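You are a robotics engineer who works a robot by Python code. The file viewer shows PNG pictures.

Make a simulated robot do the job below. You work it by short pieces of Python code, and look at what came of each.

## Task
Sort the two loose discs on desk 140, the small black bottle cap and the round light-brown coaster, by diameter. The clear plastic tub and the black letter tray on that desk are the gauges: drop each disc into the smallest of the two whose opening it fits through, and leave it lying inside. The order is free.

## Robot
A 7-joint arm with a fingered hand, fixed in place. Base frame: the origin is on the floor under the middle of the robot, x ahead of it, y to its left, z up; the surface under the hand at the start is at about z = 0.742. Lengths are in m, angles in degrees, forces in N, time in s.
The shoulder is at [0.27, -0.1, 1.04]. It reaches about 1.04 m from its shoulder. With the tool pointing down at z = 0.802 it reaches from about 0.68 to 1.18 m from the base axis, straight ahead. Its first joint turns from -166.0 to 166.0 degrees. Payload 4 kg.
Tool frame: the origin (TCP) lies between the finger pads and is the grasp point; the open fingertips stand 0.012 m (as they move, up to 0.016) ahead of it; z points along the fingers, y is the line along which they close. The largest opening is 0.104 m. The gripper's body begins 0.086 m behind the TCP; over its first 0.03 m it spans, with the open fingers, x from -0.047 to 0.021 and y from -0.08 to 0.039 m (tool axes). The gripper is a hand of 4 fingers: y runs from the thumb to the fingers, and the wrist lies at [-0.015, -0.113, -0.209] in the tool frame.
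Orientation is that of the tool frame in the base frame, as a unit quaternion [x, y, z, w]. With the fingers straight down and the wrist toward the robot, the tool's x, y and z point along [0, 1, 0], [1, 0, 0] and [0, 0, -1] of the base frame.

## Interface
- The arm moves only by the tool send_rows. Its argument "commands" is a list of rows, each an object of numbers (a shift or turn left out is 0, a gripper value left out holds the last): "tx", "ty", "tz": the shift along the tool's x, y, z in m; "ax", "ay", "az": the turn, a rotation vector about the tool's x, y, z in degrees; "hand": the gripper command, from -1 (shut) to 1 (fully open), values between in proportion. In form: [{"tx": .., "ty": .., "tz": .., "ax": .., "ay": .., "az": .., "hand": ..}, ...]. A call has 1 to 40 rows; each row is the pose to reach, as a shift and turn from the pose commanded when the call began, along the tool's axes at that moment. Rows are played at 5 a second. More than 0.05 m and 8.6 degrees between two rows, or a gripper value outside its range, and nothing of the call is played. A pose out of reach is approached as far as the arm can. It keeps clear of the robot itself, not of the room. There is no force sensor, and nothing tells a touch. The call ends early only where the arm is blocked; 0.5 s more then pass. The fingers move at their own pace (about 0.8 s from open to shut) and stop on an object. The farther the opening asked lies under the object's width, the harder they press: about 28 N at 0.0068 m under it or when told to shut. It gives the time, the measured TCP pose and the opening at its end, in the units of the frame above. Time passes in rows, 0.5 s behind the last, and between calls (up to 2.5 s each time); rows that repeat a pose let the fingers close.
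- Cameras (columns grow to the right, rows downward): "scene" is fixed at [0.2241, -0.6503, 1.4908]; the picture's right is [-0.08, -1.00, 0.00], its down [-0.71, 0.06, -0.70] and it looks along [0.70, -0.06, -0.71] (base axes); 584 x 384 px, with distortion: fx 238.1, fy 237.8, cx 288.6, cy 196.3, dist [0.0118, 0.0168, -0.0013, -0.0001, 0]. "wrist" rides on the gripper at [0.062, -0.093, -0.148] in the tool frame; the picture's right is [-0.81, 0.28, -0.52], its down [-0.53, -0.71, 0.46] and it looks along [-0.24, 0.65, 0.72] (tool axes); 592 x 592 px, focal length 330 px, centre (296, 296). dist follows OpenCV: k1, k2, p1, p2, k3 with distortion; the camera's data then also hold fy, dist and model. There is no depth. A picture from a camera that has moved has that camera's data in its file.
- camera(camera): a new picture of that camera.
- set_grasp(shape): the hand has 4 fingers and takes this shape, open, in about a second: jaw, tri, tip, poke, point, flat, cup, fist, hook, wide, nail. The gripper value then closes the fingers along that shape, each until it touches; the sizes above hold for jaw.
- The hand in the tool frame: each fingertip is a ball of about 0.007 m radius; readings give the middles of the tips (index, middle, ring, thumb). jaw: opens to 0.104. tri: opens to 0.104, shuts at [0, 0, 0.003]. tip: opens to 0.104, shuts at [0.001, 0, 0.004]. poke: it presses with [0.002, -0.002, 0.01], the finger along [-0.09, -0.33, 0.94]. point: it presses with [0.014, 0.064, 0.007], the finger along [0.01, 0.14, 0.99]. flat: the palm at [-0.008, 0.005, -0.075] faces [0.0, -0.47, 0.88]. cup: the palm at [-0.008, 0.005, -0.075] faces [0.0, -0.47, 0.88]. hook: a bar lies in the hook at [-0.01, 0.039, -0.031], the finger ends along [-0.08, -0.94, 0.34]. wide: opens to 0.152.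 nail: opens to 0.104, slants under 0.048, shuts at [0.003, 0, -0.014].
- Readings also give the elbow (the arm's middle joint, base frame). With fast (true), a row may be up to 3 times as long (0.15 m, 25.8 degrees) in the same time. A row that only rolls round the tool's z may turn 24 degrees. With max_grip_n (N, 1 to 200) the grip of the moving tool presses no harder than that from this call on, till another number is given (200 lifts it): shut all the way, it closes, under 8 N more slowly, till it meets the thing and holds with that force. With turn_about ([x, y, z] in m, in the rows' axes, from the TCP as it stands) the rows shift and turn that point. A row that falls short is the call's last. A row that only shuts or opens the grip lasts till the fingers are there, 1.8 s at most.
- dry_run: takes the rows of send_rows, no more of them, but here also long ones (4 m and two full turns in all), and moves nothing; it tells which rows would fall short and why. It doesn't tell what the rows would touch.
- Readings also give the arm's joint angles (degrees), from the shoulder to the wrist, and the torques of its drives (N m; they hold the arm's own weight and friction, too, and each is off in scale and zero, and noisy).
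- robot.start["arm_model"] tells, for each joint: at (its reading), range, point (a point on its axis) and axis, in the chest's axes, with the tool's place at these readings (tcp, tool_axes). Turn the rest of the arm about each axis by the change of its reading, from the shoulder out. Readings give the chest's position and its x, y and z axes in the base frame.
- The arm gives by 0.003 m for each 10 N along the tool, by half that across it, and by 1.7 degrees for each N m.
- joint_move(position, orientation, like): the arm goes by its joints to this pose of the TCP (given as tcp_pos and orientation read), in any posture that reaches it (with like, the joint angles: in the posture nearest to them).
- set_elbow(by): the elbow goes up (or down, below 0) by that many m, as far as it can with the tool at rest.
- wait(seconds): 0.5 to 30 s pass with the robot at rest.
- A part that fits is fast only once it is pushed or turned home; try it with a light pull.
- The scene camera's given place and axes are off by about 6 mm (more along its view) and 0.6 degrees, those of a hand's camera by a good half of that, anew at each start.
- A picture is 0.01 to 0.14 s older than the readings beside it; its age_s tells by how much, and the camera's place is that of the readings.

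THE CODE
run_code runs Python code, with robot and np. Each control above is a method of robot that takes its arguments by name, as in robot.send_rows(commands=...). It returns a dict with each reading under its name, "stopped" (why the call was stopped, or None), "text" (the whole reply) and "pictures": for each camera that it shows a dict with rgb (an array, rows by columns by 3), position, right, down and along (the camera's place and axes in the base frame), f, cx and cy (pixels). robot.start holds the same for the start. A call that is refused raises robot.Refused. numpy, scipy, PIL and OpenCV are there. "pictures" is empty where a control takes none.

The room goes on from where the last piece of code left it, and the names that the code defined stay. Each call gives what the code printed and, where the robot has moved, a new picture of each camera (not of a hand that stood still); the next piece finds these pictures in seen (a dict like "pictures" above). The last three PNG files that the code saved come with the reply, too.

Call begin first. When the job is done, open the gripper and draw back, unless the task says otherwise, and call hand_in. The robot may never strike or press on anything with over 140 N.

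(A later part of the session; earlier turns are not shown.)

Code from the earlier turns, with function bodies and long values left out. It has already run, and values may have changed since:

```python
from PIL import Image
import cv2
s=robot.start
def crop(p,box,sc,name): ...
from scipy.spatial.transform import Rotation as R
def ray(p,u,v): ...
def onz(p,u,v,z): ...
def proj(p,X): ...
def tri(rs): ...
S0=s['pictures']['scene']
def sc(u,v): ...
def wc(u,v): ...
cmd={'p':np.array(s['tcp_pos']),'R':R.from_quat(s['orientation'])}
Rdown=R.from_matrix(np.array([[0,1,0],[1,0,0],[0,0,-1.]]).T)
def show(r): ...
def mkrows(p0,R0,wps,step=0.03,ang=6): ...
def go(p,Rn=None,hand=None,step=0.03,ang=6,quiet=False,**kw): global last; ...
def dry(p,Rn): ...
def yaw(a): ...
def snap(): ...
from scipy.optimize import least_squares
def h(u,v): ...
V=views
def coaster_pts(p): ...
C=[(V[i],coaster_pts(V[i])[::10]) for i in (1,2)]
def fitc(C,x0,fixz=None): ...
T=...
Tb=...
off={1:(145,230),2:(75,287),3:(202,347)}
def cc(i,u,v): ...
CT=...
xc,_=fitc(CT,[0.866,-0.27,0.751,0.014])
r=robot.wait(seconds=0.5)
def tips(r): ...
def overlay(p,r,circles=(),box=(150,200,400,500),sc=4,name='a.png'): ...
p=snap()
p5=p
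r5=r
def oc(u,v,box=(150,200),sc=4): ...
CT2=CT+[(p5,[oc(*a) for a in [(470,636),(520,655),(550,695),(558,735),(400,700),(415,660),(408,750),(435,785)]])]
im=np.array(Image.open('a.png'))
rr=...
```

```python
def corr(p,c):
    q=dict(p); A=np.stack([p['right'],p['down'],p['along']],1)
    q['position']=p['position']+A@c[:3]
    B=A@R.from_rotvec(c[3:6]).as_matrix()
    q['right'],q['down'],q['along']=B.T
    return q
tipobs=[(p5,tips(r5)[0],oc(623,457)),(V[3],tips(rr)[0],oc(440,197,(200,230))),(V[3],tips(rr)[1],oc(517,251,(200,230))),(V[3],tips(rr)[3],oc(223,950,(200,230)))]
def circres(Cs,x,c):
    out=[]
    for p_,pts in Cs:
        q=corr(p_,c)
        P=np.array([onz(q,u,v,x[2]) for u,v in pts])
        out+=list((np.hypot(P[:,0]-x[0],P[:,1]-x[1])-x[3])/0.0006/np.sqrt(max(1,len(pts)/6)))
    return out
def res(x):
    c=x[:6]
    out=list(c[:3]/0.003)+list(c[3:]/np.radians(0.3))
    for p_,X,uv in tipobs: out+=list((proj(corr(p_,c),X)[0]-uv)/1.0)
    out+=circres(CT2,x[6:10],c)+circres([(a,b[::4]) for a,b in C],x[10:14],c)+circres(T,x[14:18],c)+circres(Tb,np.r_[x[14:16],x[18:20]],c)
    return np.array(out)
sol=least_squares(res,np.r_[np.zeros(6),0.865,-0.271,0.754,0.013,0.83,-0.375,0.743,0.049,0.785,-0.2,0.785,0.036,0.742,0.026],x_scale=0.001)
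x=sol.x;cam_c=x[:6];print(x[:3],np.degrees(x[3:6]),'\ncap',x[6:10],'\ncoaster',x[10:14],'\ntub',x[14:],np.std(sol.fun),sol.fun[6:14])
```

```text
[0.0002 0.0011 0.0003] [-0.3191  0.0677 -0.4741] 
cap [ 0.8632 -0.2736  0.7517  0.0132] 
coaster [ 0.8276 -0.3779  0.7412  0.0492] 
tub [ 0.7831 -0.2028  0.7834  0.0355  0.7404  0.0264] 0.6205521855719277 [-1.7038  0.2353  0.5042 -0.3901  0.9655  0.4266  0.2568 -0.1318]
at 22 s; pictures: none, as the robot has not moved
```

```python
go([0.863,-0.2745,0.775],step=0.01)
for z in (0.762,0.757,0.755,0.753,0.7515):
    r=go([0.863,-0.2745,z],step=0.006); print('   tips',tips(r)[[0,3]].ravel())
p=snap(); overlay(corr(p,cam_c),r,[(0.8632,-0.2736,0.752,0.0135)],box=(210,260,380,440),sc=6)
```

```text
tcp [0.8618, -0.275, 0.7764] err [-0.0012 -0.0005  0.0014] roterr [ 0.08 -0.08 -0.16] w 0.0481 q [14.9, 44.5, -8.5, 112.2, 125.2, 21.3, -140.5] tq [-0.56, -26.38, 0.76, -5.55, 0.12, 0.68, -0.04]
tcp [0.8619, -0.2747, 0.7633] err [-0.0011 -0.0002  0.0013] roterr [ 0.08 -0.08 -0.16] w 0.0481 q [13.8, 46.2, -9.9, 111.9, 127.1, 22.9, -141.7] tq [-0.86, -27.12, -0.14, -4.78, 0.28, 0.68, -0.09]
   tips [ 0.8931 -0.2746  0.7585  0.8295 -0.2743  0.7606]
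tcp [0.8622, -0.2741, 0.7575] err [-0.0008  0.0004  0.0005] roterr [ 0.08 -0.08 -0.16] w 0.0481 q [13.5, 46.9, -10.2, 111.6, 127.6, 23.3, -142.0] tq [-0.59, -27.82, -0.15, -5.21, 0.26, 0.69, -0.1]
   tips [ 0.8934 -0.274   0.7527  0.8298 -0.2737  0.7548]
tcp [0.8623, -0.2737, 0.7571] err [-0.0007  0.0008  0.0021] roterr [ 0.08 -0.24 -0.16] w 0.0481 q [13.3, 47.1, -10.5, 111.7, 128.1, 23.7, -142.3] tq [-0.37, -26.59, -0.22, -4.74, 0.26, 0.54, -0.07]
   tips [ 0.8935 -0.2736  0.7524  0.8299 -0.2733  0.7543]
tcp [0.8616, -0.2749, 0.7553] err [-0.0014 -0.0004  0.0023] roterr [ 0.08 -0.24 -0.16] w 0.0481 q [13.3, 47.4, -10.7, 111.7, 128.2, 23.9, -142.4] tq [-1.0, -27.28, -0.37, -4.92, 0.24, 0.7, -0.12]
   tips [ 0.8928 -0.2748  0.7506  0.8292 -0.2745  0.7525]
tcp [0.8617, -0.2747, 0.7548] err [-0.0013 -0.0002  0.0033] roterr [ 0.08 -0.24 -0.16] w 0.0481 q [13.1, 47.5, -10.8, 111.6, 128.4, 24.1, -142.5] tq [-0.88, -25.04, 0.11, -4.11, 0.15, 0.4, -0.09]
   tips [ 0.8929 -0.2746  0.7501  0.8293 -0.2743  0.752 ]
at 26 s; pictures: scene, wrist, a.png
```

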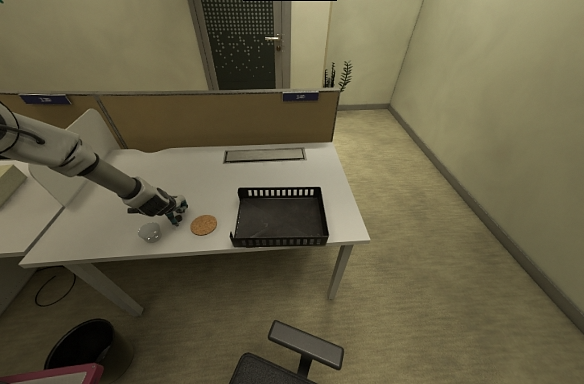

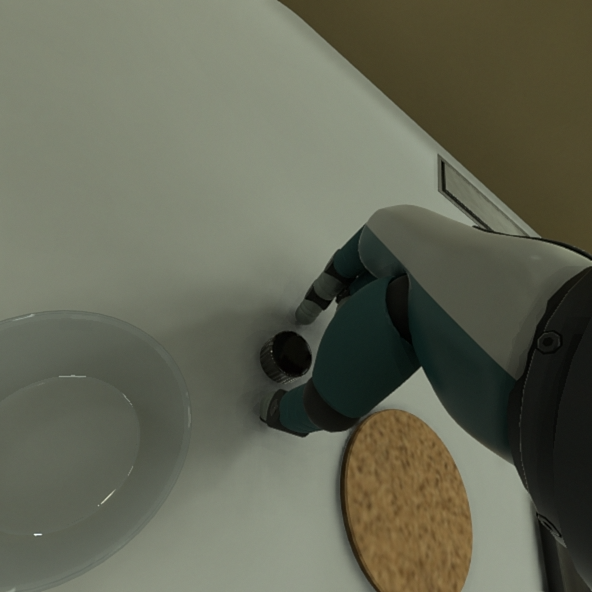

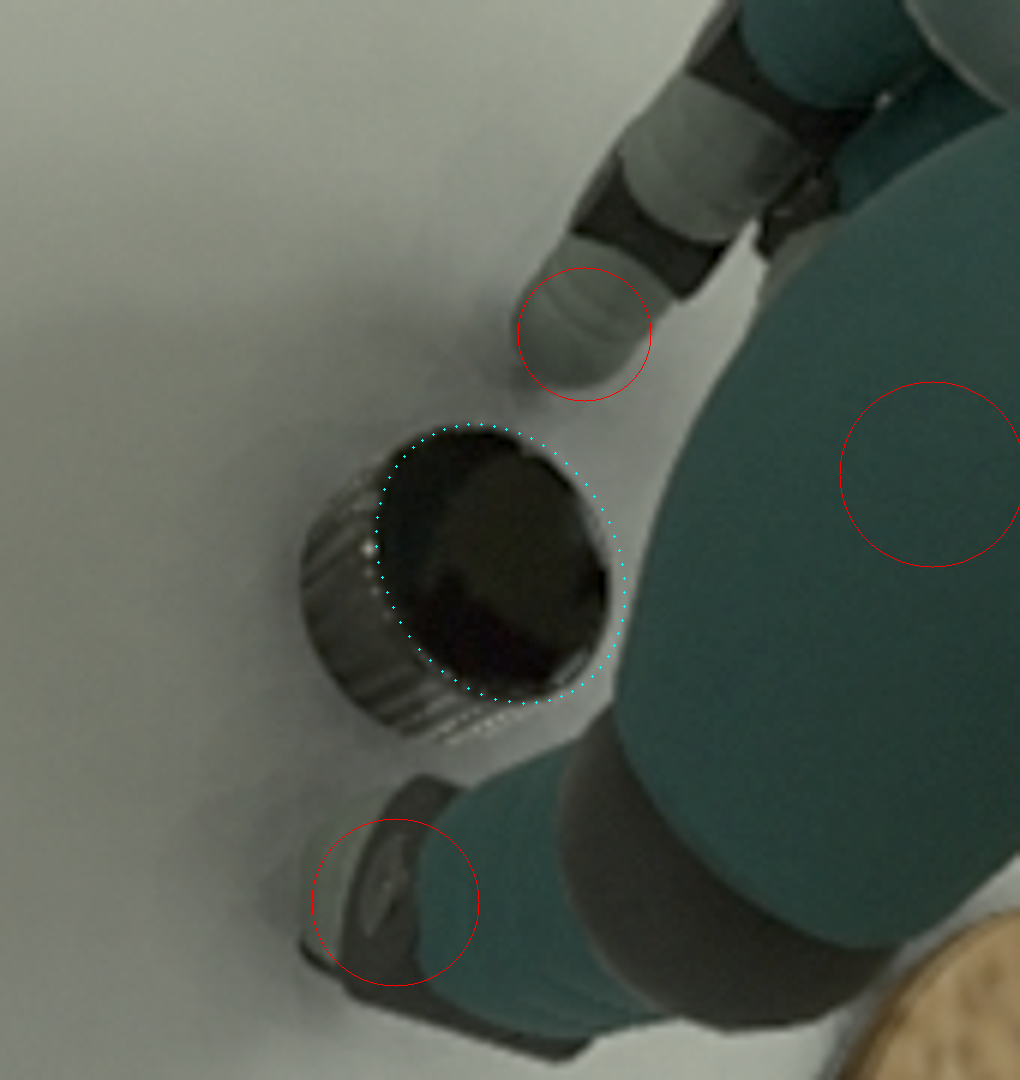

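```python
go([0.8635,-0.2738,0.7525])
r=go(cmd['p'],hand=-1,max_grip_n=7)
r=robot.wait(seconds=0.6);print(r['width'],r['fingertips'])
p=snap(); overlay(corr(p,cam_c),r,[],box=(210,260,380,440),sc=5,name='a.png')
r=go([0.8635,-0.2738,0.78],step=0.007);print(r['fingertips'])
p=snap(); overlay(corr(p,cam_c),r,[],box=(210,260,380,440),sc=5,name='b.png')
```

```text
tcp [0.8615, -0.2726, 0.755] err [-0.002   0.0012  0.0025] roterr [ 0.08 -0.24 -0.16] w 0.0484 q [12.9, 47.5, -10.9, 111.7, 128.6, 24.1, -142.6] tq [-1.34, -25.8, 0.18, -3.68, 0.07, 0.52, -0.11]
tcp [0.8618, -0.2721, 0.7554] err [-0.0017  0.0017  0.0029] roterr [ 0.   -0.32 -0.16] w 0.038 q [12.9, 47.5, -10.9, 111.7, 128.6, 24.1, -142.5] tq [-0.32, -24.66, -0.01, -3.48, 0.12, 0.27, -0.14]
0.0229 [[0.0002, 0.019, 0.0048], [-0.0092, -0.0036, -0.046], [-0.0257, -0.0064, -0.0552], [-0.0005, -0.0203, 0.0022]]
tcp [0.863, -0.2728, 0.7808] err [-0.0005  0.001   0.0008] roterr [ 0.08 -0.24  0.  ] w 0.0212 q [15.0, 43.9, -8.1, 112.2, 124.6, 20.8, -139.8] tq [-0.43, -25.95, 0.57, -5.15, 0.14, 0.6, -0.04]
[[0.0003, 0.0166, 0.0047], [-0.0091, -0.0041, -0.0555], [-0.0248, -0.0048, -0.0636], [-0.0007, -0.0195, 0.0032]]
at 29 s; pictures: scene, wrist, a.png, b.png
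```

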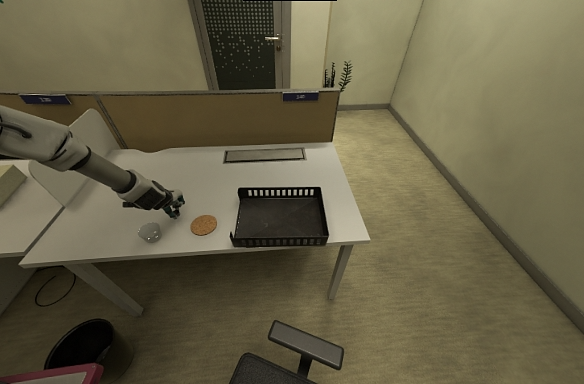

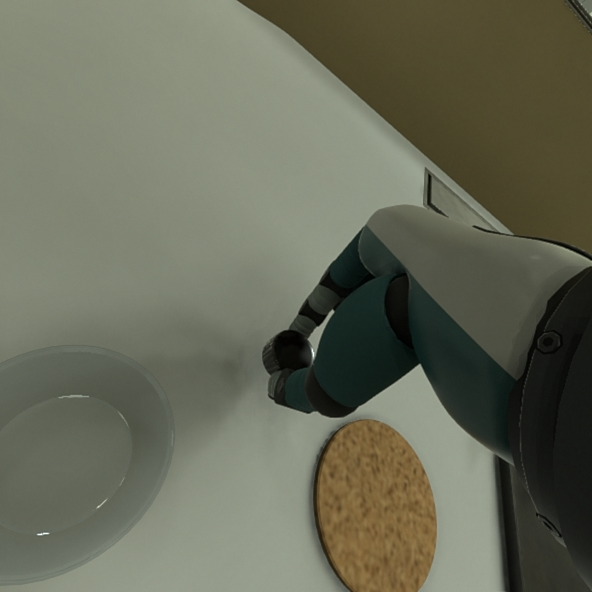

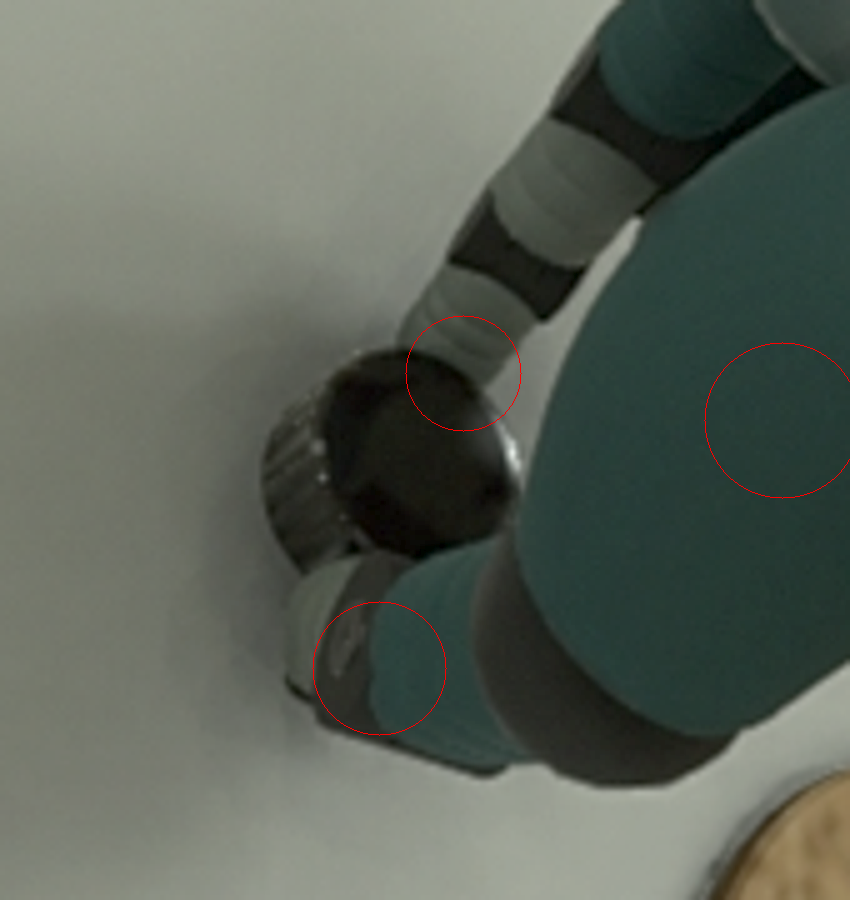

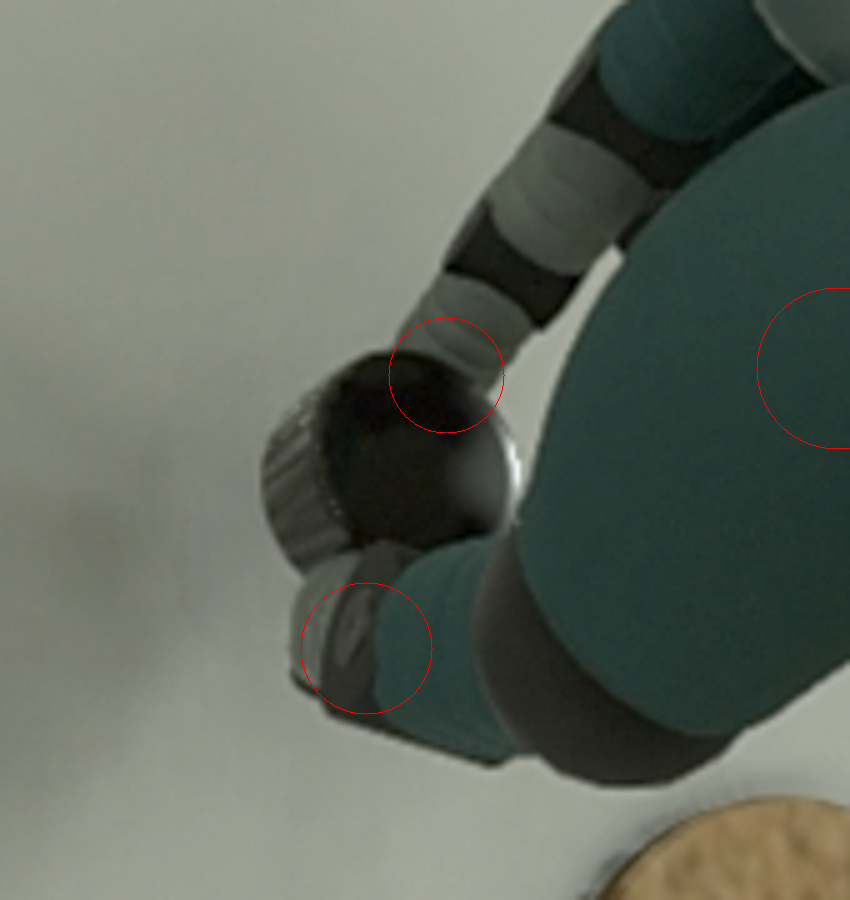

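```python
go([0.8635,-0.2738,0.83],step=0.015)
go([0.784,-0.2025,0.83],step=0.015)
r=go([0.784,-0.2025,0.805],step=0.008)
p=snap(); overlay(corr(p,cam_c),r,[(0.7831,-0.2028,0.7845,0.0355),(0.7831,-0.2028,0.742,0.0264)],box=(170,240,400,490),sc=4,name='a.png')
print(tips(r))
```

```text
tcp [0.862, -0.2733, 0.8305] err [-0.0015  0.0005  0.0005] roterr [ 0.08 -0.24  0.  ] w 0.0212 q [20.1, 37.9, -1.7, 112.7, 113.5, 14.8, -130.9] tq [0.08, -24.62, 1.54, -6.13, 0.07, 0.49, -0.05]
tcp [0.782, -0.2025, 0.8312] err [-0.002   0.      0.0012] roterr [ 0.16 -0.32  0.  ] w 0.0219 q [3.4, 31.7, -15.3, 129.9, 136.7, 24.1, -147.6] tq [0.02, -20.61, 0.34, -4.68, 0.05, 0.59, -0.05]
tcp [0.7814, -0.2021, 0.807] err [-0.0026  0.0004  0.002 ] roterr [ 0.16 -0.16  0.  ] w 0.0219 q [0.5, 35.8, -18.6, 129.8, 139.0, 28.1, -148.4] tq [-0.64, -21.94, -0.34, -3.85, 0.28, 0.73, -0.13]
[[ 0.798  -0.2018  0.8023]
 [ 0.7787 -0.2107  0.8661]
 [ 0.7761 -0.2276  0.8724]
 [ 0.7622 -0.201   0.8035]]
at 34 s; pictures: scene, wrist, a.png
```

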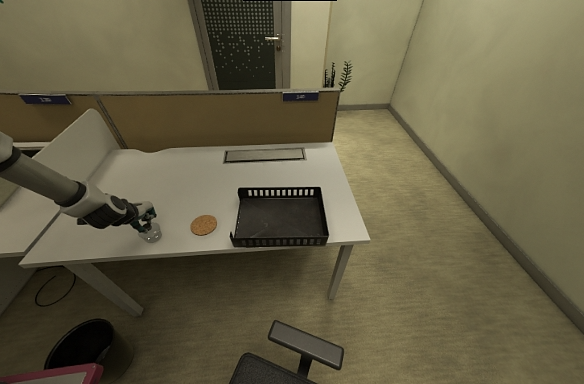

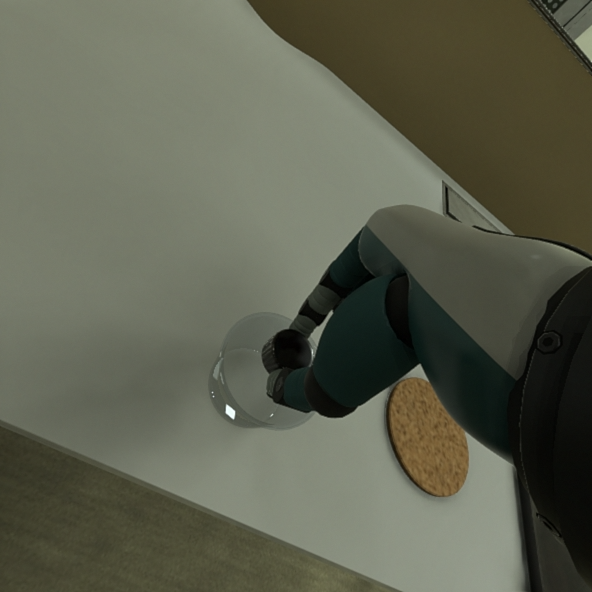

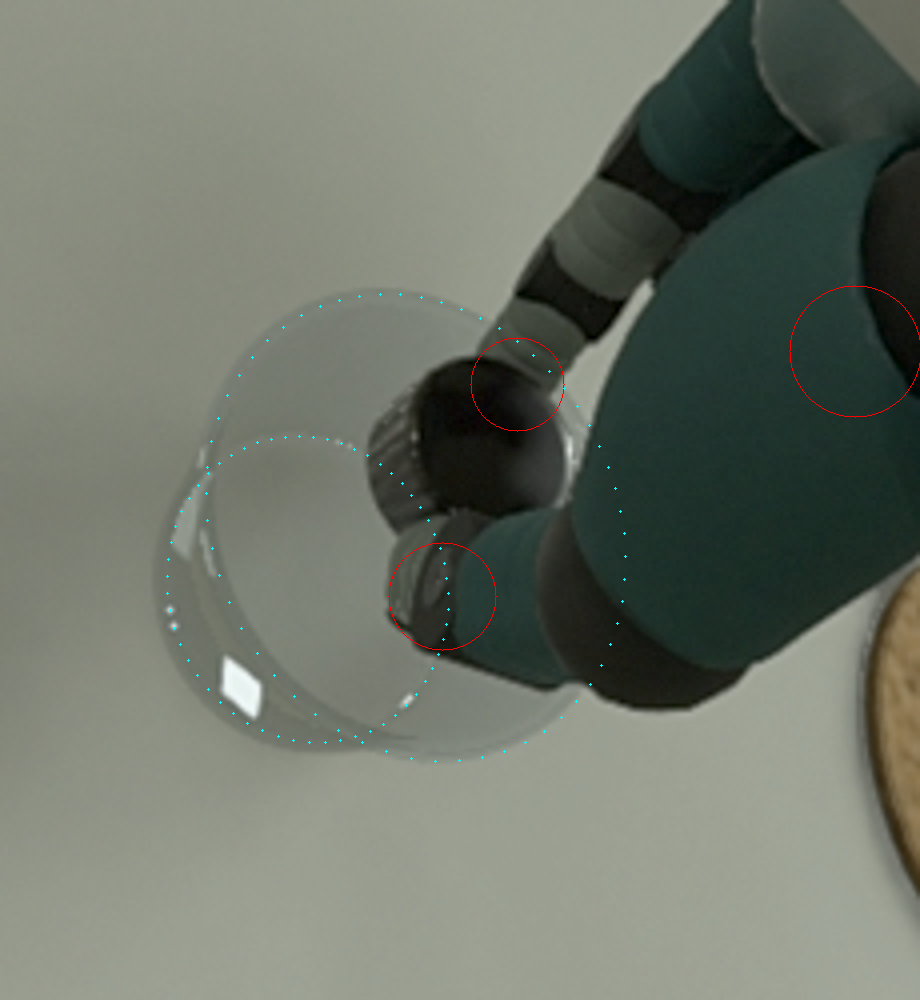

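```python
r=go([0.7865,-0.2028,0.785],step=0.006);print(tips(r)[[0,3]])
p=snap(); overlay(corr(p,cam_c),r,[(0.7831,-0.2028,0.7845,0.0355)],box=(170,240,400,490),sc=3,name='a.png')
r=go(cmd['p'],hand=-0.38); r=robot.wait(seconds=0.8);print(r['width'])
p=snap(); overlay(corr(p,cam_c),r,[(0.7831,-0.2028,0.7845,0.0355)],box=(170,240,400,490),sc=3,name='b.png')
```

```text
tcp [0.7854, -0.202, 0.7864] err [-0.0011  0.0008  0.0014] roterr [ 0.08 -0.24  0.  ] w 0.022 q [-2.8, 39.5, -22.3, 129.2, 139.4, 31.7, -146.9] tq [-0.94, -23.1, -1.22, -3.51, 0.25, 0.63, -0.13]
[[ 0.802  -0.2017  0.7818]
 [ 0.7662 -0.2009  0.7829]]
tcp [0.7854, -0.2019, 0.7868] err [-0.0011  0.0009  0.0018] roterr [ 0.08 -0.24  0.  ] w 0.0321 q [-2.8, 39.5, -22.3, 129.2, 139.4, 31.7, -146.9] tq [-0.43, -22.57, -1.0, -3.37, 0.17, 0.56, -0.07]
0.032
at 37 s; pictures: scene, wrist, a.png, b.png
```

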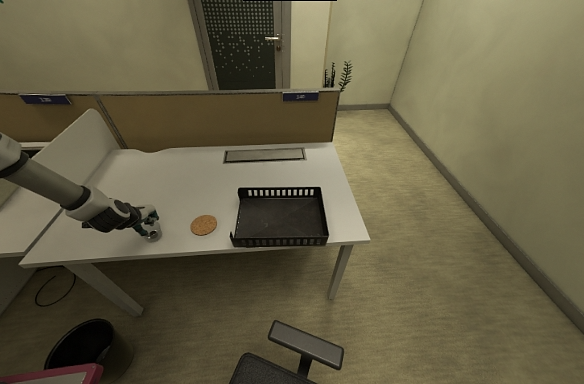

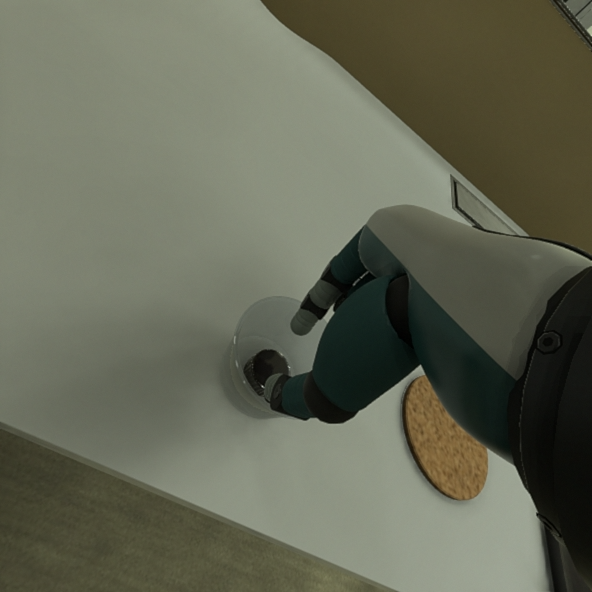

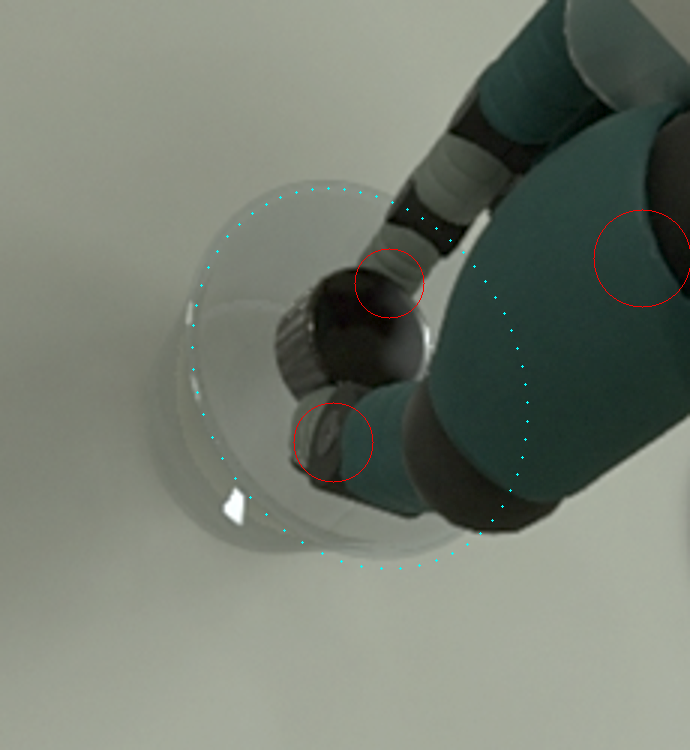

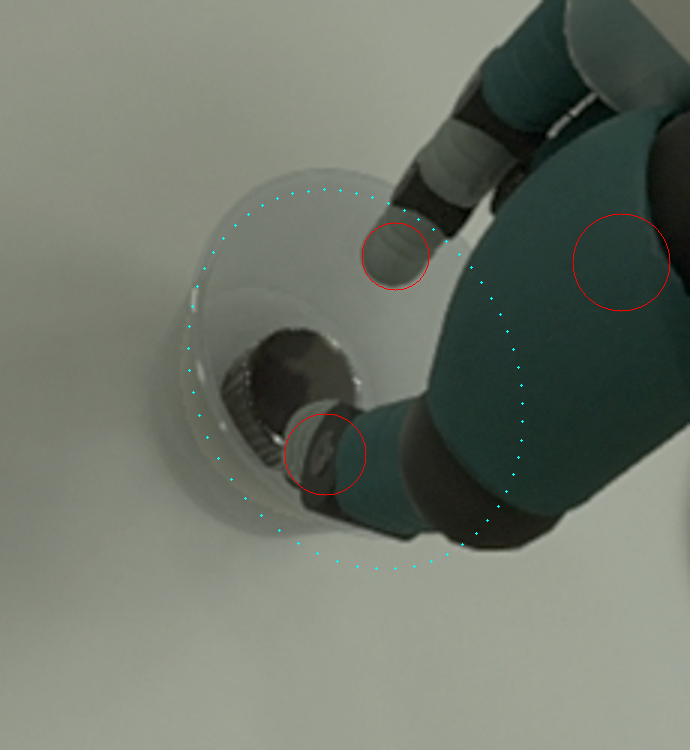

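```python
go([0.7865,-0.2028,0.82],step=0.007)
go([0.80,-0.23,0.87],step=0.025)
r=go([0.83,-0.28,0.88])
p=snap(); overlay(corr(p,cam_c),r,[(0.7831,-0.2028,0.7845,0.0355),(0.7831,-0.2028,0.742,0.0264),(0.8276,-0.3779,0.7412,0.0492)],box=(0,300,380,560),sc=3,name='a.png')
```

```text
tcp [0.7856, -0.2021, 0.8213] err [-0.0009  0.0007  0.0013] roterr [ 0.08 -0.24  0.  ] w 0.0325 q [-2.0, 34.3, -21.5, 129.4, 134.4, 27.3, -143.1] tq [-0.22, -21.62, -0.26, -4.32, 0.2, 0.59, -0.08]
tcp [0.7993, -0.2296, 0.8717] err [-0.0007  0.0004  0.0017] roterr [ 0.16 -0.16  0.  ] w 0.0372 q [5.8, 28.2, -15.8, 125.5, 117.1, 20.1, -130.0] tq [-0.21, -20.87, 0.37, -5.77, 0.22, 0.51, -0.09]
tcp [0.827, -0.2786, 0.8795] err [-0.003   0.0014 -0.0005] roterr [ 0.16 -0.16  0.16] w 0.0345 q [14.9, 30.4, -10.8, 117.6, 99.1, 19.1, -116.0] tq [-0.92, -23.04, 0.11, -5.83, 0.27, 0.4, -0.08]
at 41 s; pictures: scene, wrist, a.png
```

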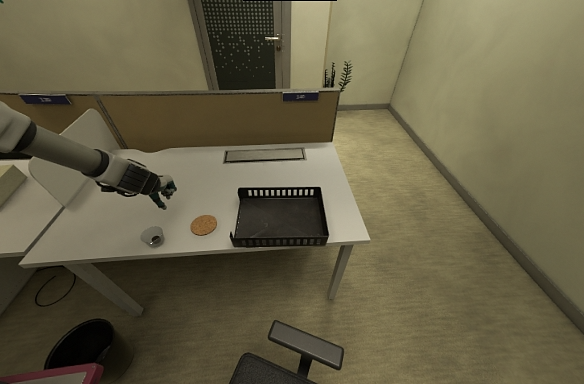

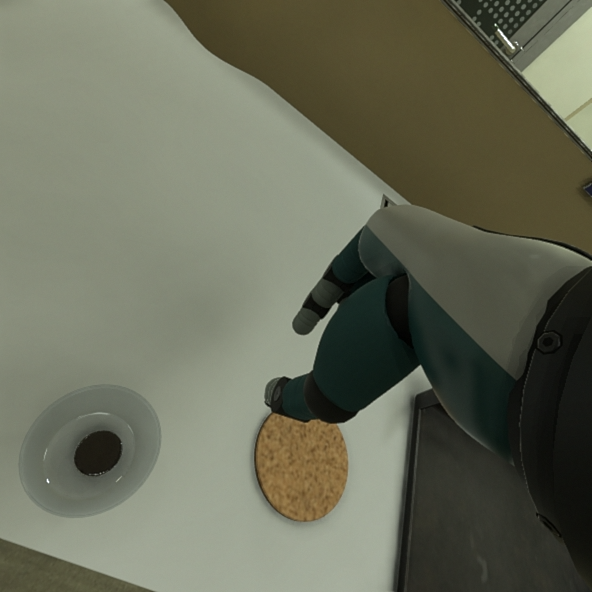

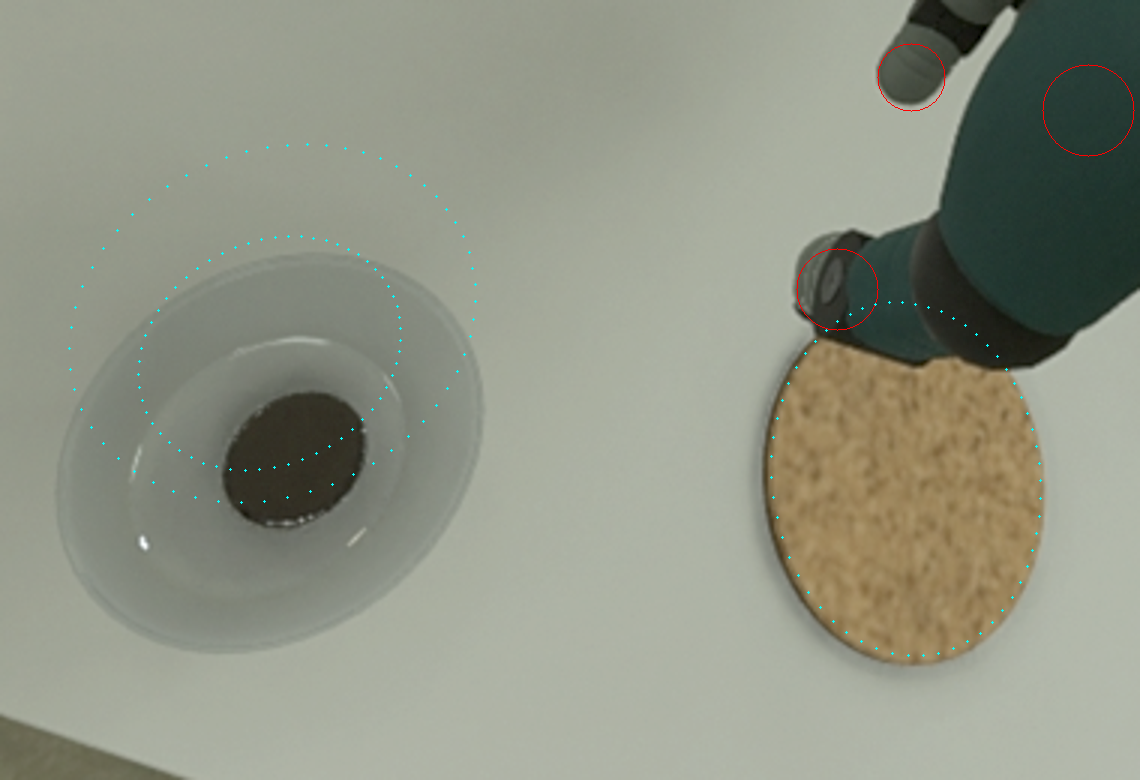

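```python
p7=corr(p,cam_c)
f7=lambda u,v:oc(u,v,(0,300),3)
print('tub rim now',fitc([(p7,[f7(*a) for a in [(56,495),(100,360),(200,280),(315,253),(430,290),(483,410),(440,540),(330,630),(215,653),(100,605)]])],[0.78,-0.2,0.785,0.036],0.7845))
print('tub bottom now',fitc([(p7,[f7(*a) for a in [(295,339),(132,470),(143,542),(355,538),(405,420)]])],[0.78,-0.2,0.785,0.036],0.743))
crop(seen['scene'],(120,200,240,260),8,'a.png');crop(S0,(120,200,240,260),8,'b.png')
r=robot.set_grasp(shape='wide');print(r['width'],r['fingertips'])
for hh in (0.7,0.55,0.4,0.3,0.2,1):
    r=go(cmd['p'],hand=hh,quiet=True,max_grip_n=200);r=robot.wait(seconds=0.5);print(hh,r['width'],r['fingertips'])
r=robot.set_grasp(shape='jaw');print(r['width'],r['fingertips'])
r=robot.set_grasp(shape='tri');print(r['width'],r['fingertips'])
for hh in (0.85,1):
    r=go(cmd['p'],hand=hh,quiet=True);r=robot.wait(seconds=0.5);print(hh,r['width'],r['fingertips'])
```

```text
tub rim now (array([ 0.7631, -0.2165,  0.7849,  0.0358]), np.float64(0.00026105632075754755))
tub bottom now (array([ 0.763 , -0.2164,  0.787 ,  0.0262]), np.float64(0.00041998026128127117))
0.1493 [[0.0062, 0.0815, -0.0142], [-0.0122, 0.0812, -0.0122], [-0.0283, 0.0793, -0.0139], [-0.0013, -0.082, -0.0132]]
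0.7 0.1293 [[0.006, 0.0715, -0.005], [-0.0105, 0.0711, -0.0043], [-0.0272, 0.0733, -0.0081], [-0.0001, -0.0717, -0.0058]]
0.55 0.1164 [[0.0064, 0.0656, -0.002], [-0.011, 0.0659, 0.0], [-0.0264, 0.0666, -0.0038], [0.0003, -0.0663, -0.0016]]
0.4 0.1056 [[0.0065, 0.0601, 0.003], [-0.0115, 0.0616, 0.0028], [-0.0268, 0.0603, 0.0011], [0.0006, -0.061, 0.0007]]
0.3 0.0981 [[0.0061, 0.0537, 0.0037], [-0.0116, 0.0565, 0.0049], [-0.0272, 0.0569, -0.0003], [0.0008, -0.0569, 0.0014]]
0.2 0.0947 [[0.0058, 0.0524, 0.0053], [-0.0112, 0.0526, 0.0041], [-0.0268, 0.0525, 0.0007], [-0.0007, -0.0543, 0.0031]]
1 0.1516 [[0.0058, 0.0826, -0.0139], [-0.0113, 0.0839, -0.0127], [-0.0268, 0.0838, -0.0162], [0.0004, -0.0832, -0.0144]]
0.0994 [[0.0059, 0.0604, 0.0016], [-0.0114, 0.0628, 0.0021], [-0.0267, 0.0642, -0.0016], [0.0014, -0.0601, 0.0002]]
0.0987 [[0.0088, 0.0593, 0.0033], [-0.0093, 0.0595, 0.0043], [-0.025, -0.0078, -0.0516], [0.0, -0.0586, 0.0013]]
0.85 0.0971 [[0.0092, 0.0542, 0.0037], [-0.0088, 0.0555, 0.0038], [-0.0248, -0.0065, -0.055], [0.0001, -0.0559, 0.0032]]
1 0.0997 [[0.0085, 0.0597, 0.003], [-0.0092, 0.0584, 0.0039], [-0.0248, -0.0065, -0.055], [0.0002, -0.0603, 0.0021]]
at 60 s; pictures: scene, wrist, a.png, b.png
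```

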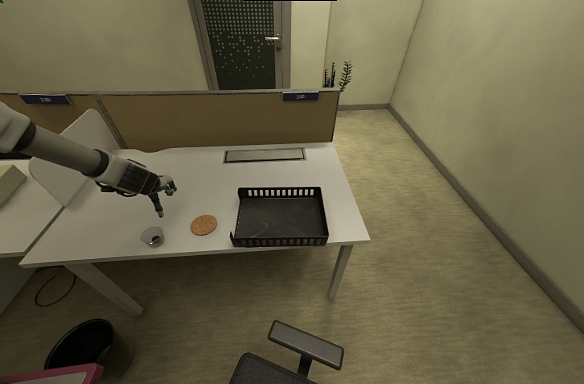

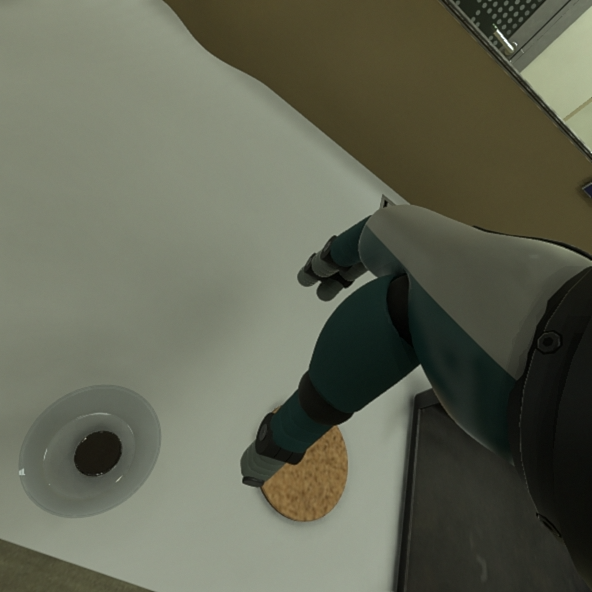

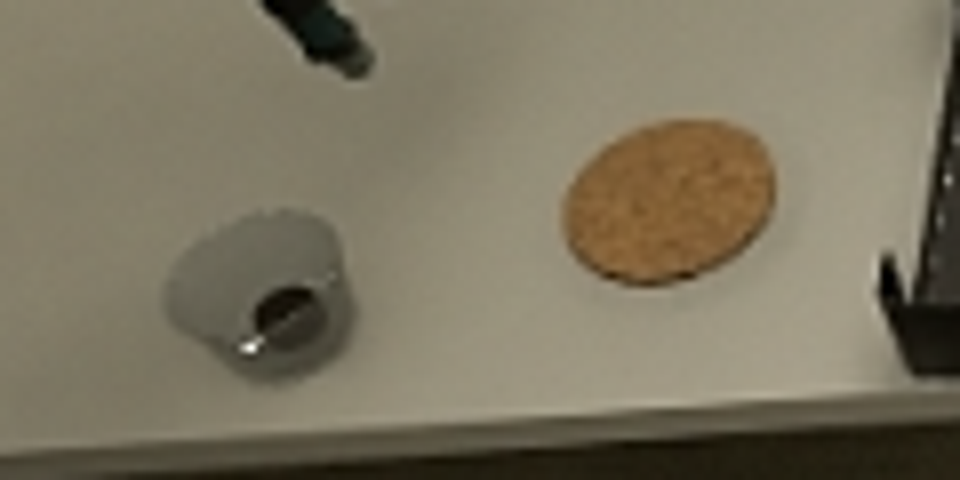

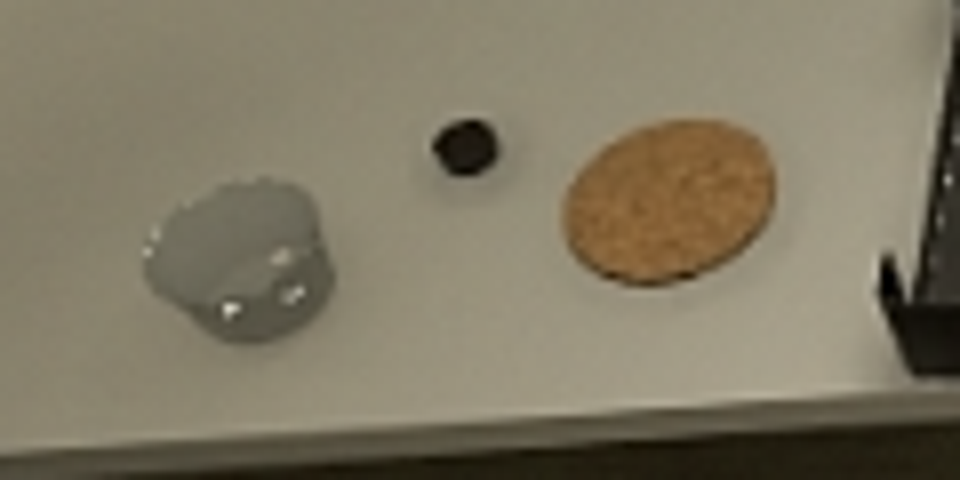

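```python
go([0.828,-0.378,0.86],hand=1)
print(dry([0.83,-0.65,0.80],Rdown))
r=go([0.828,-0.378,0.79],step=0.015)
p=snap();p8=p
overlay(corr(p,cam_c),r,[(0.8276,-0.3779,0.744,0.0485)],box=(170,240,400,500),sc=4,name='a.png')
crop(V[1],(175,280,285,385),9,'b.png')
print(tips(r))
```

```text
tcp [0.8249, -0.3773, 0.8607] err [-0.0031  0.0007  0.0007] roterr [ 0.16 -0.16  0.16] w 0.0997 q [22.8, 36.7, -14.0, 109.6, 89.4, 26.8, -112.6] tq [-0.64, -25.69, 0.13, -5.87, 0.35, 0.25, -0.08]
every row is in reach
fingertips at the last pose, as now bent (base frame): [[0.887, -0.641, 0.799], [0.887, -0.659, 0.798], [0.821, -0.675, 0.857], [0.768, -0.65, 0.8]]
tcp [0.8273, -0.3753, 0.7906] err [-0.0007  0.0027  0.0006] roterr [ 0.24 -0.24  0.  ] w 0.0997 q [23.7, 44.3, -12.6, 109.5, 105.3, 27.5, -128.9] tq [-0.97, -27.39, -0.08, -4.95, 0.32, 0.51, -0.12]
[[ 0.887  -0.3668  0.7879]
 [ 0.8857 -0.3845  0.7869]
 [ 0.8206 -0.4003  0.8455]
 [ 0.767  -0.3751  0.7882]]
at 63 s; pictures: scene, wrist, a.png, b.png
```

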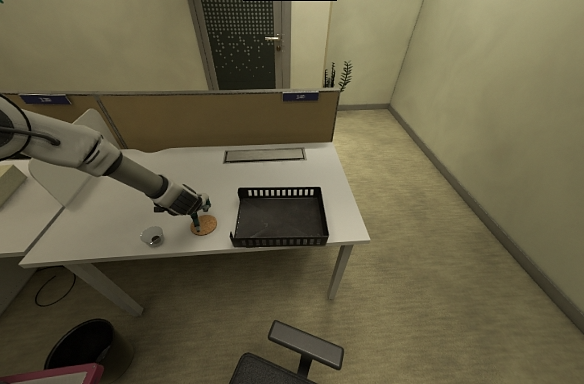

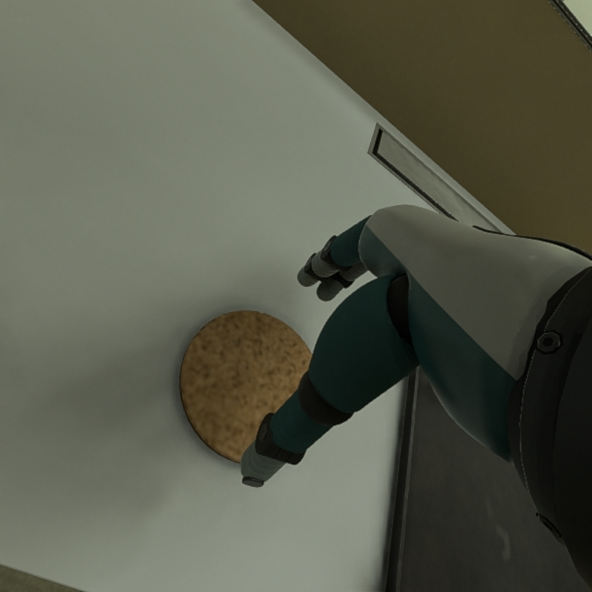

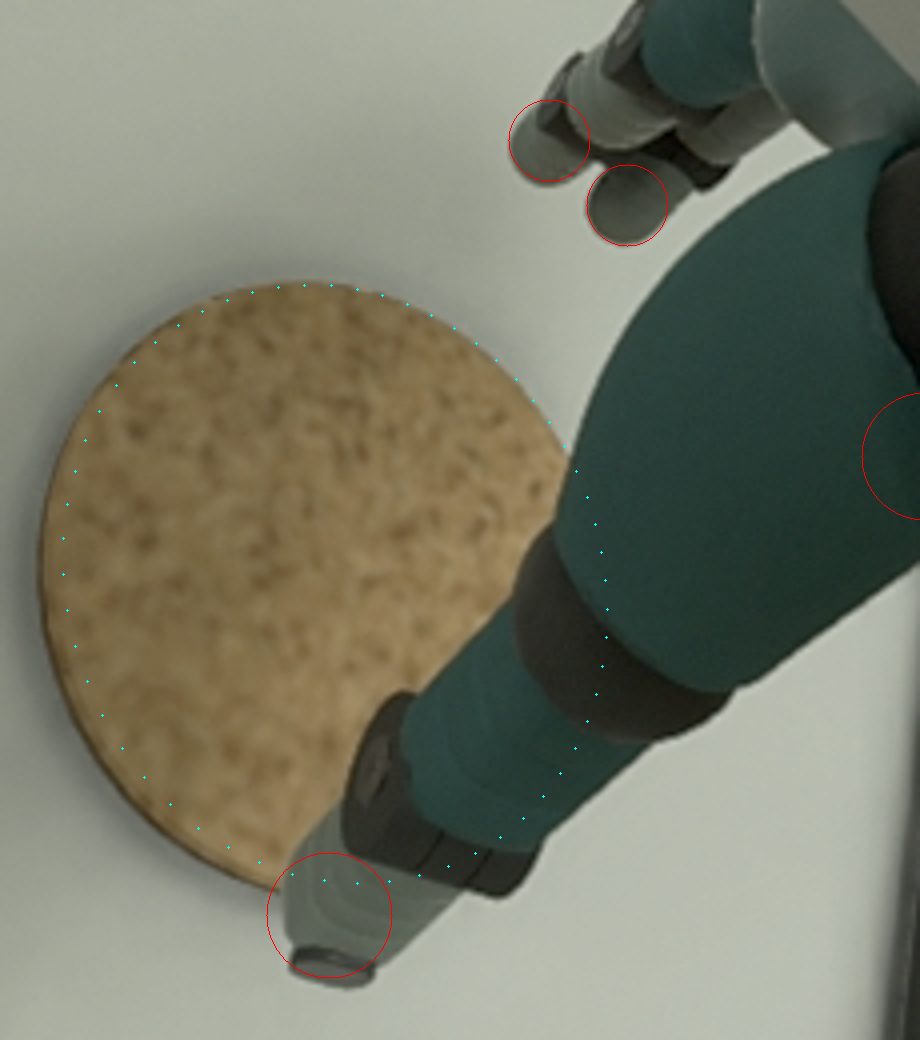

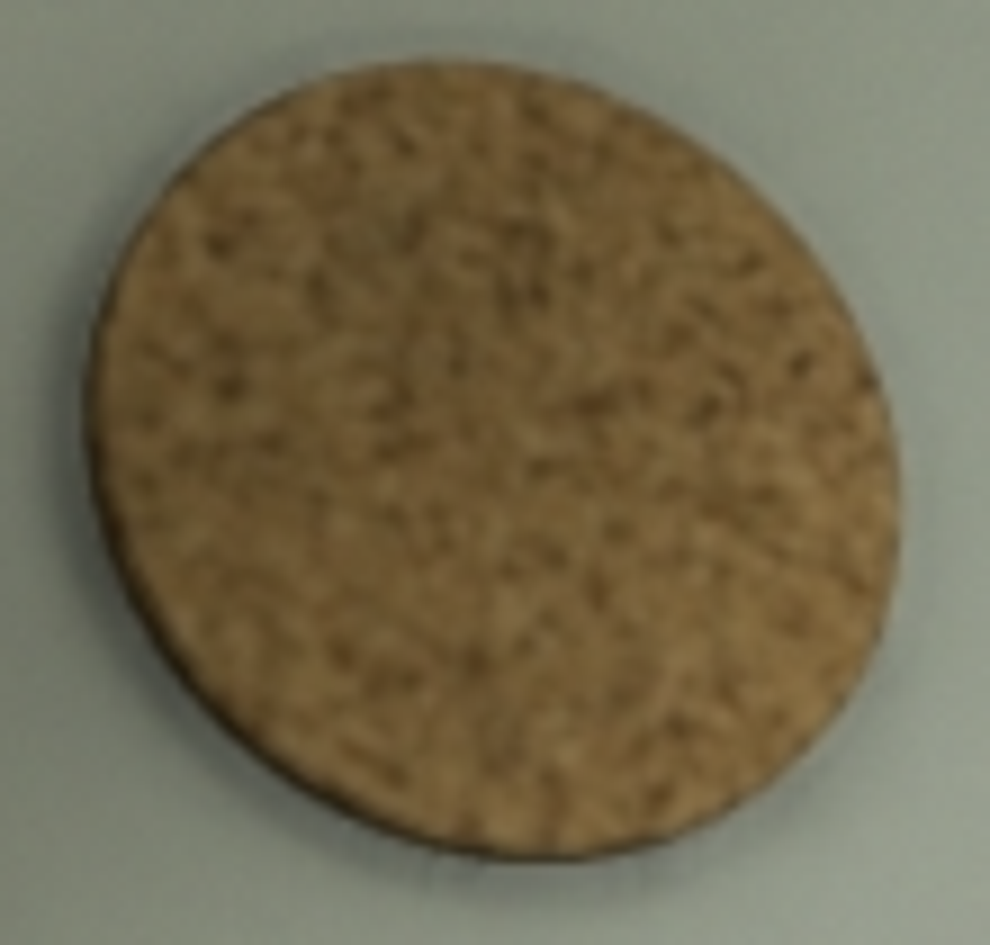

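```python
f8=lambda u,v:oc(u,v,(170,240),4)
pts=[f8(*a) for a in [(300,281),(400,298),(480,344),(560,438),(210,299),(120,368),(62,470),(47,570),(62,665),(100,745),(160,815),(230,865)]]
for z in (0.744,0.746,0.748): print(z,fitc([(corr(p8,cam_c),pts)],[0.82,-0.37,z,0.05],z))
r=go([0.8265,-0.378,0.763],step=0.008)
p=snap()
overlay(corr(p,cam_c),r,[(0.8262,-0.3762,0.746,0.0492)],box=(170,240,400,500),sc=4,name='a.png')
print(tips(r))
```

```text
0.744 (array([ 0.8268, -0.3773,  0.744 ,  0.0497]), np.float64(0.00019848989935095592))
0.746 (array([ 0.8259, -0.3766,  0.746 ,  0.0492]), np.float64(0.00019643469268589348))
0.748 (array([ 0.8249, -0.376 ,  0.748 ,  0.0487]), np.float64(0.0001943795290767334))
tcp [0.8249, -0.377, 0.764] err [-0.0016  0.001   0.001 ] roterr [ 0.08 -0.24  0.  ] w 0.0997 q [23.3, 47.6, -13.3, 109.0, 110.4, 29.0, -133.7] tq [-0.64, -27.48, -0.5, -4.89, 0.32, 0.61, -0.09]
[[ 0.8846 -0.3685  0.7613]
 [ 0.8833 -0.3862  0.7603]
 [ 0.8182 -0.4019  0.8189]
 [ 0.7646 -0.3768  0.7616]]
at 64 s; pictures: scene, wrist, a.png
```

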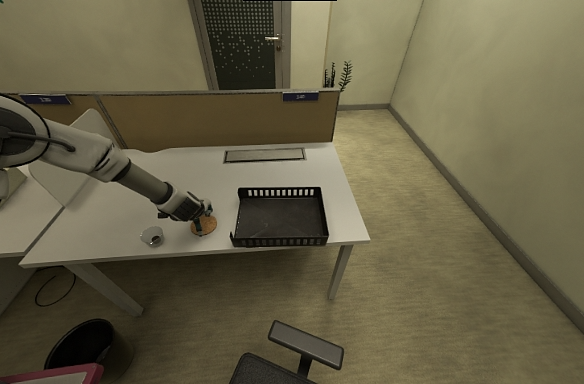

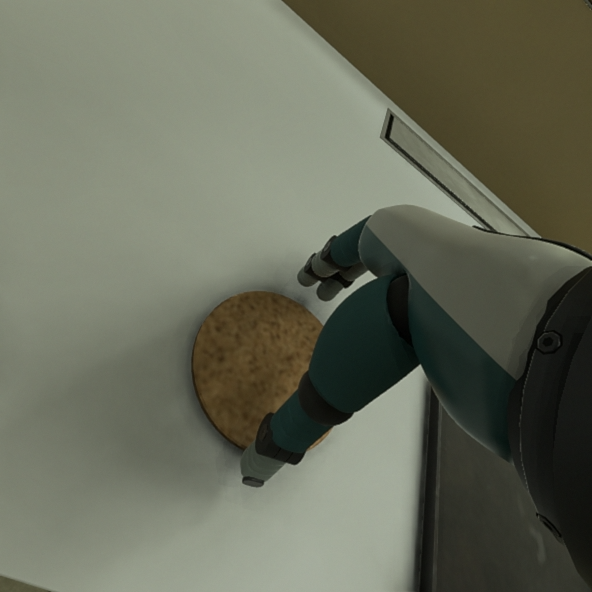

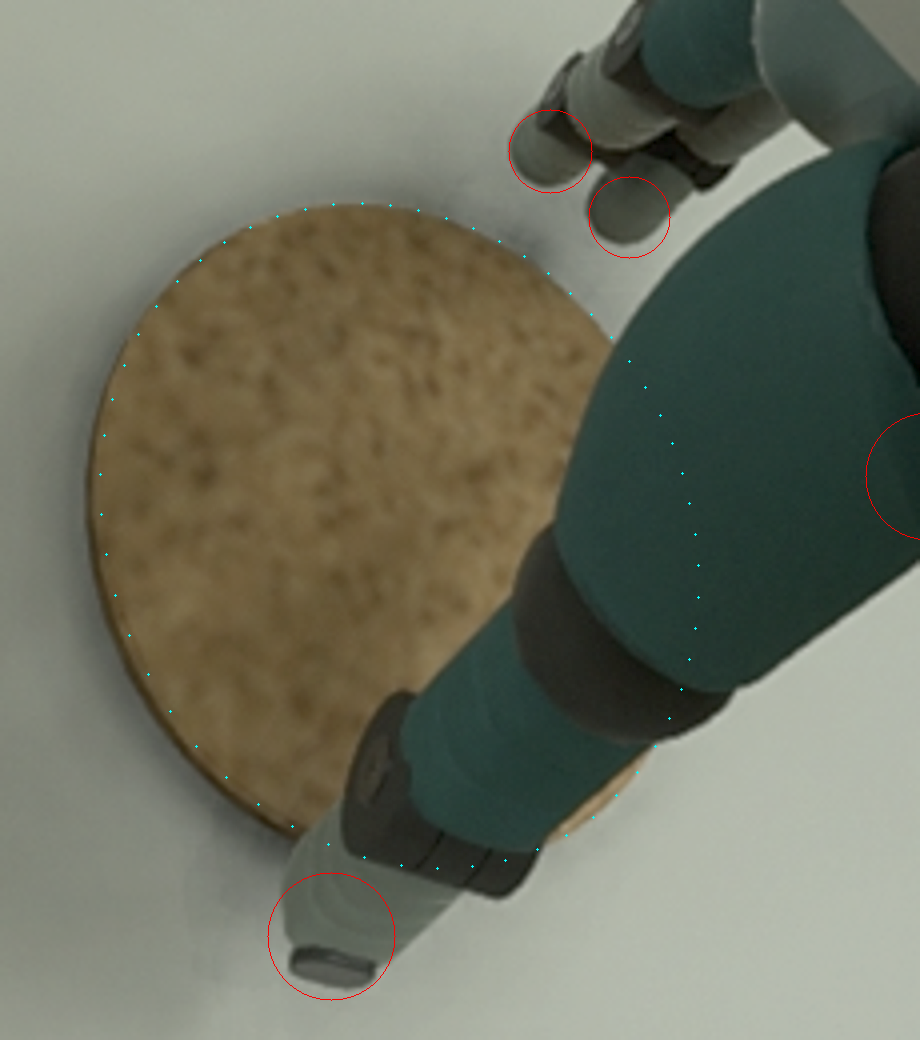

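```python
for z in (0.756,0.753,0.751,0.7495):
    r=go([0.8275,-0.3772,z],step=0.005); print('   tips',tips(r)[[0,1,3]].ravel())
p=snap()
overlay(corr(p,cam_c),r,[(0.8262,-0.3762,0.746,0.0492)],box=(170,240,400,500),sc=4,name='a.png')
r=go(cmd['p'],hand=-1,max_grip_n=7); r=robot.wait(seconds=1.0); print(r['width'],r['tcp_pos'],r['joint torques'],tips(r)[[0,1,3]])
p=snap()
overlay(corr(p,cam_c),r,[(0.8262,-0.3762,0.746,0.0492)],box=(170,240,400,500),sc=4,name='b.png')
```

```text
tcp [0.8261, -0.3766, 0.7559] err [-0.0014  0.0006 -0.0001] roterr [ 0.16 -0.16  0.  ] w 0.0997 q [23.0, 48.4, -13.5, 108.9, 111.6, 29.3, -134.8] tq [-0.95, -28.06, -0.39, -5.03, 0.31, 0.65, -0.12]
   tips [ 0.8858 -0.3681  0.7531  0.8845 -0.3858  0.7521  0.7658 -0.3764  0.7536]
tcp [0.8267, -0.3762, 0.7542] err [-0.0008  0.001   0.0012] roterr [ 0.08 -0.24  0.  ] w 0.0997 q [22.9, 48.8, -13.5, 108.7, 112.1, 29.4, -135.1] tq [-0.85, -28.19, -0.46, -5.17, 0.35, 0.68, -0.08]
   tips [ 0.8864 -0.3677  0.7515  0.8851 -0.3854  0.7505  0.7664 -0.376   0.7518]
tcp [0.8261, -0.3761, 0.7531] err [-0.0014  0.0011  0.0021] roterr [ 0.08 -0.24  0.  ] w 0.0997 q [22.9, 48.9, -13.6, 108.7, 112.4, 29.5, -135.4] tq [-0.99, -25.69, -0.25, -4.16, 0.18, 0.42, -0.09]
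   tips [ 0.8858 -0.3676  0.7504  0.8845 -0.3853  0.7494  0.7658 -0.3759  0.7507]
tcp [0.8261, -0.3761, 0.7526] err [-0.0014  0.0011  0.0031] roterr [ 0.   -0.49 -0.16] w 0.0996 q [22.8, 49.0, -13.7, 108.8, 113.1, 29.8, -136.0] tq [-1.03, -24.1, -0.17, -3.62, 0.04, 0.07, -0.03]
   tips [ 0.8858 -0.3678  0.7501  0.8845 -0.3855  0.7492  0.7656 -0.376   0.7508]
tcp [0.8262, -0.3759, 0.7521] err [-0.0013  0.0013  0.0026] roterr [ 0.08 -0.57  0.  ] w 0.0929 q [22.8, 49.1, -13.8, 108.7, 113.3, 29.9, -136.2] tq [-0.38, -24.4, -0.56, -2.58, 0.03, -0.05, -0.13]
0.0929 [0.8259, -0.376, 0.7524] [-0.46, -23.32, 0.02, -3.04, -0.11, -0.11, -0.07] [[ 0.8779 -0.3671  0.7486]
 [ 0.8794 -0.3848  0.7486]
 [ 0.7696 -0.3756  0.7485]]
at 68 s; pictures: scene, wrist, a.png, b.png
```

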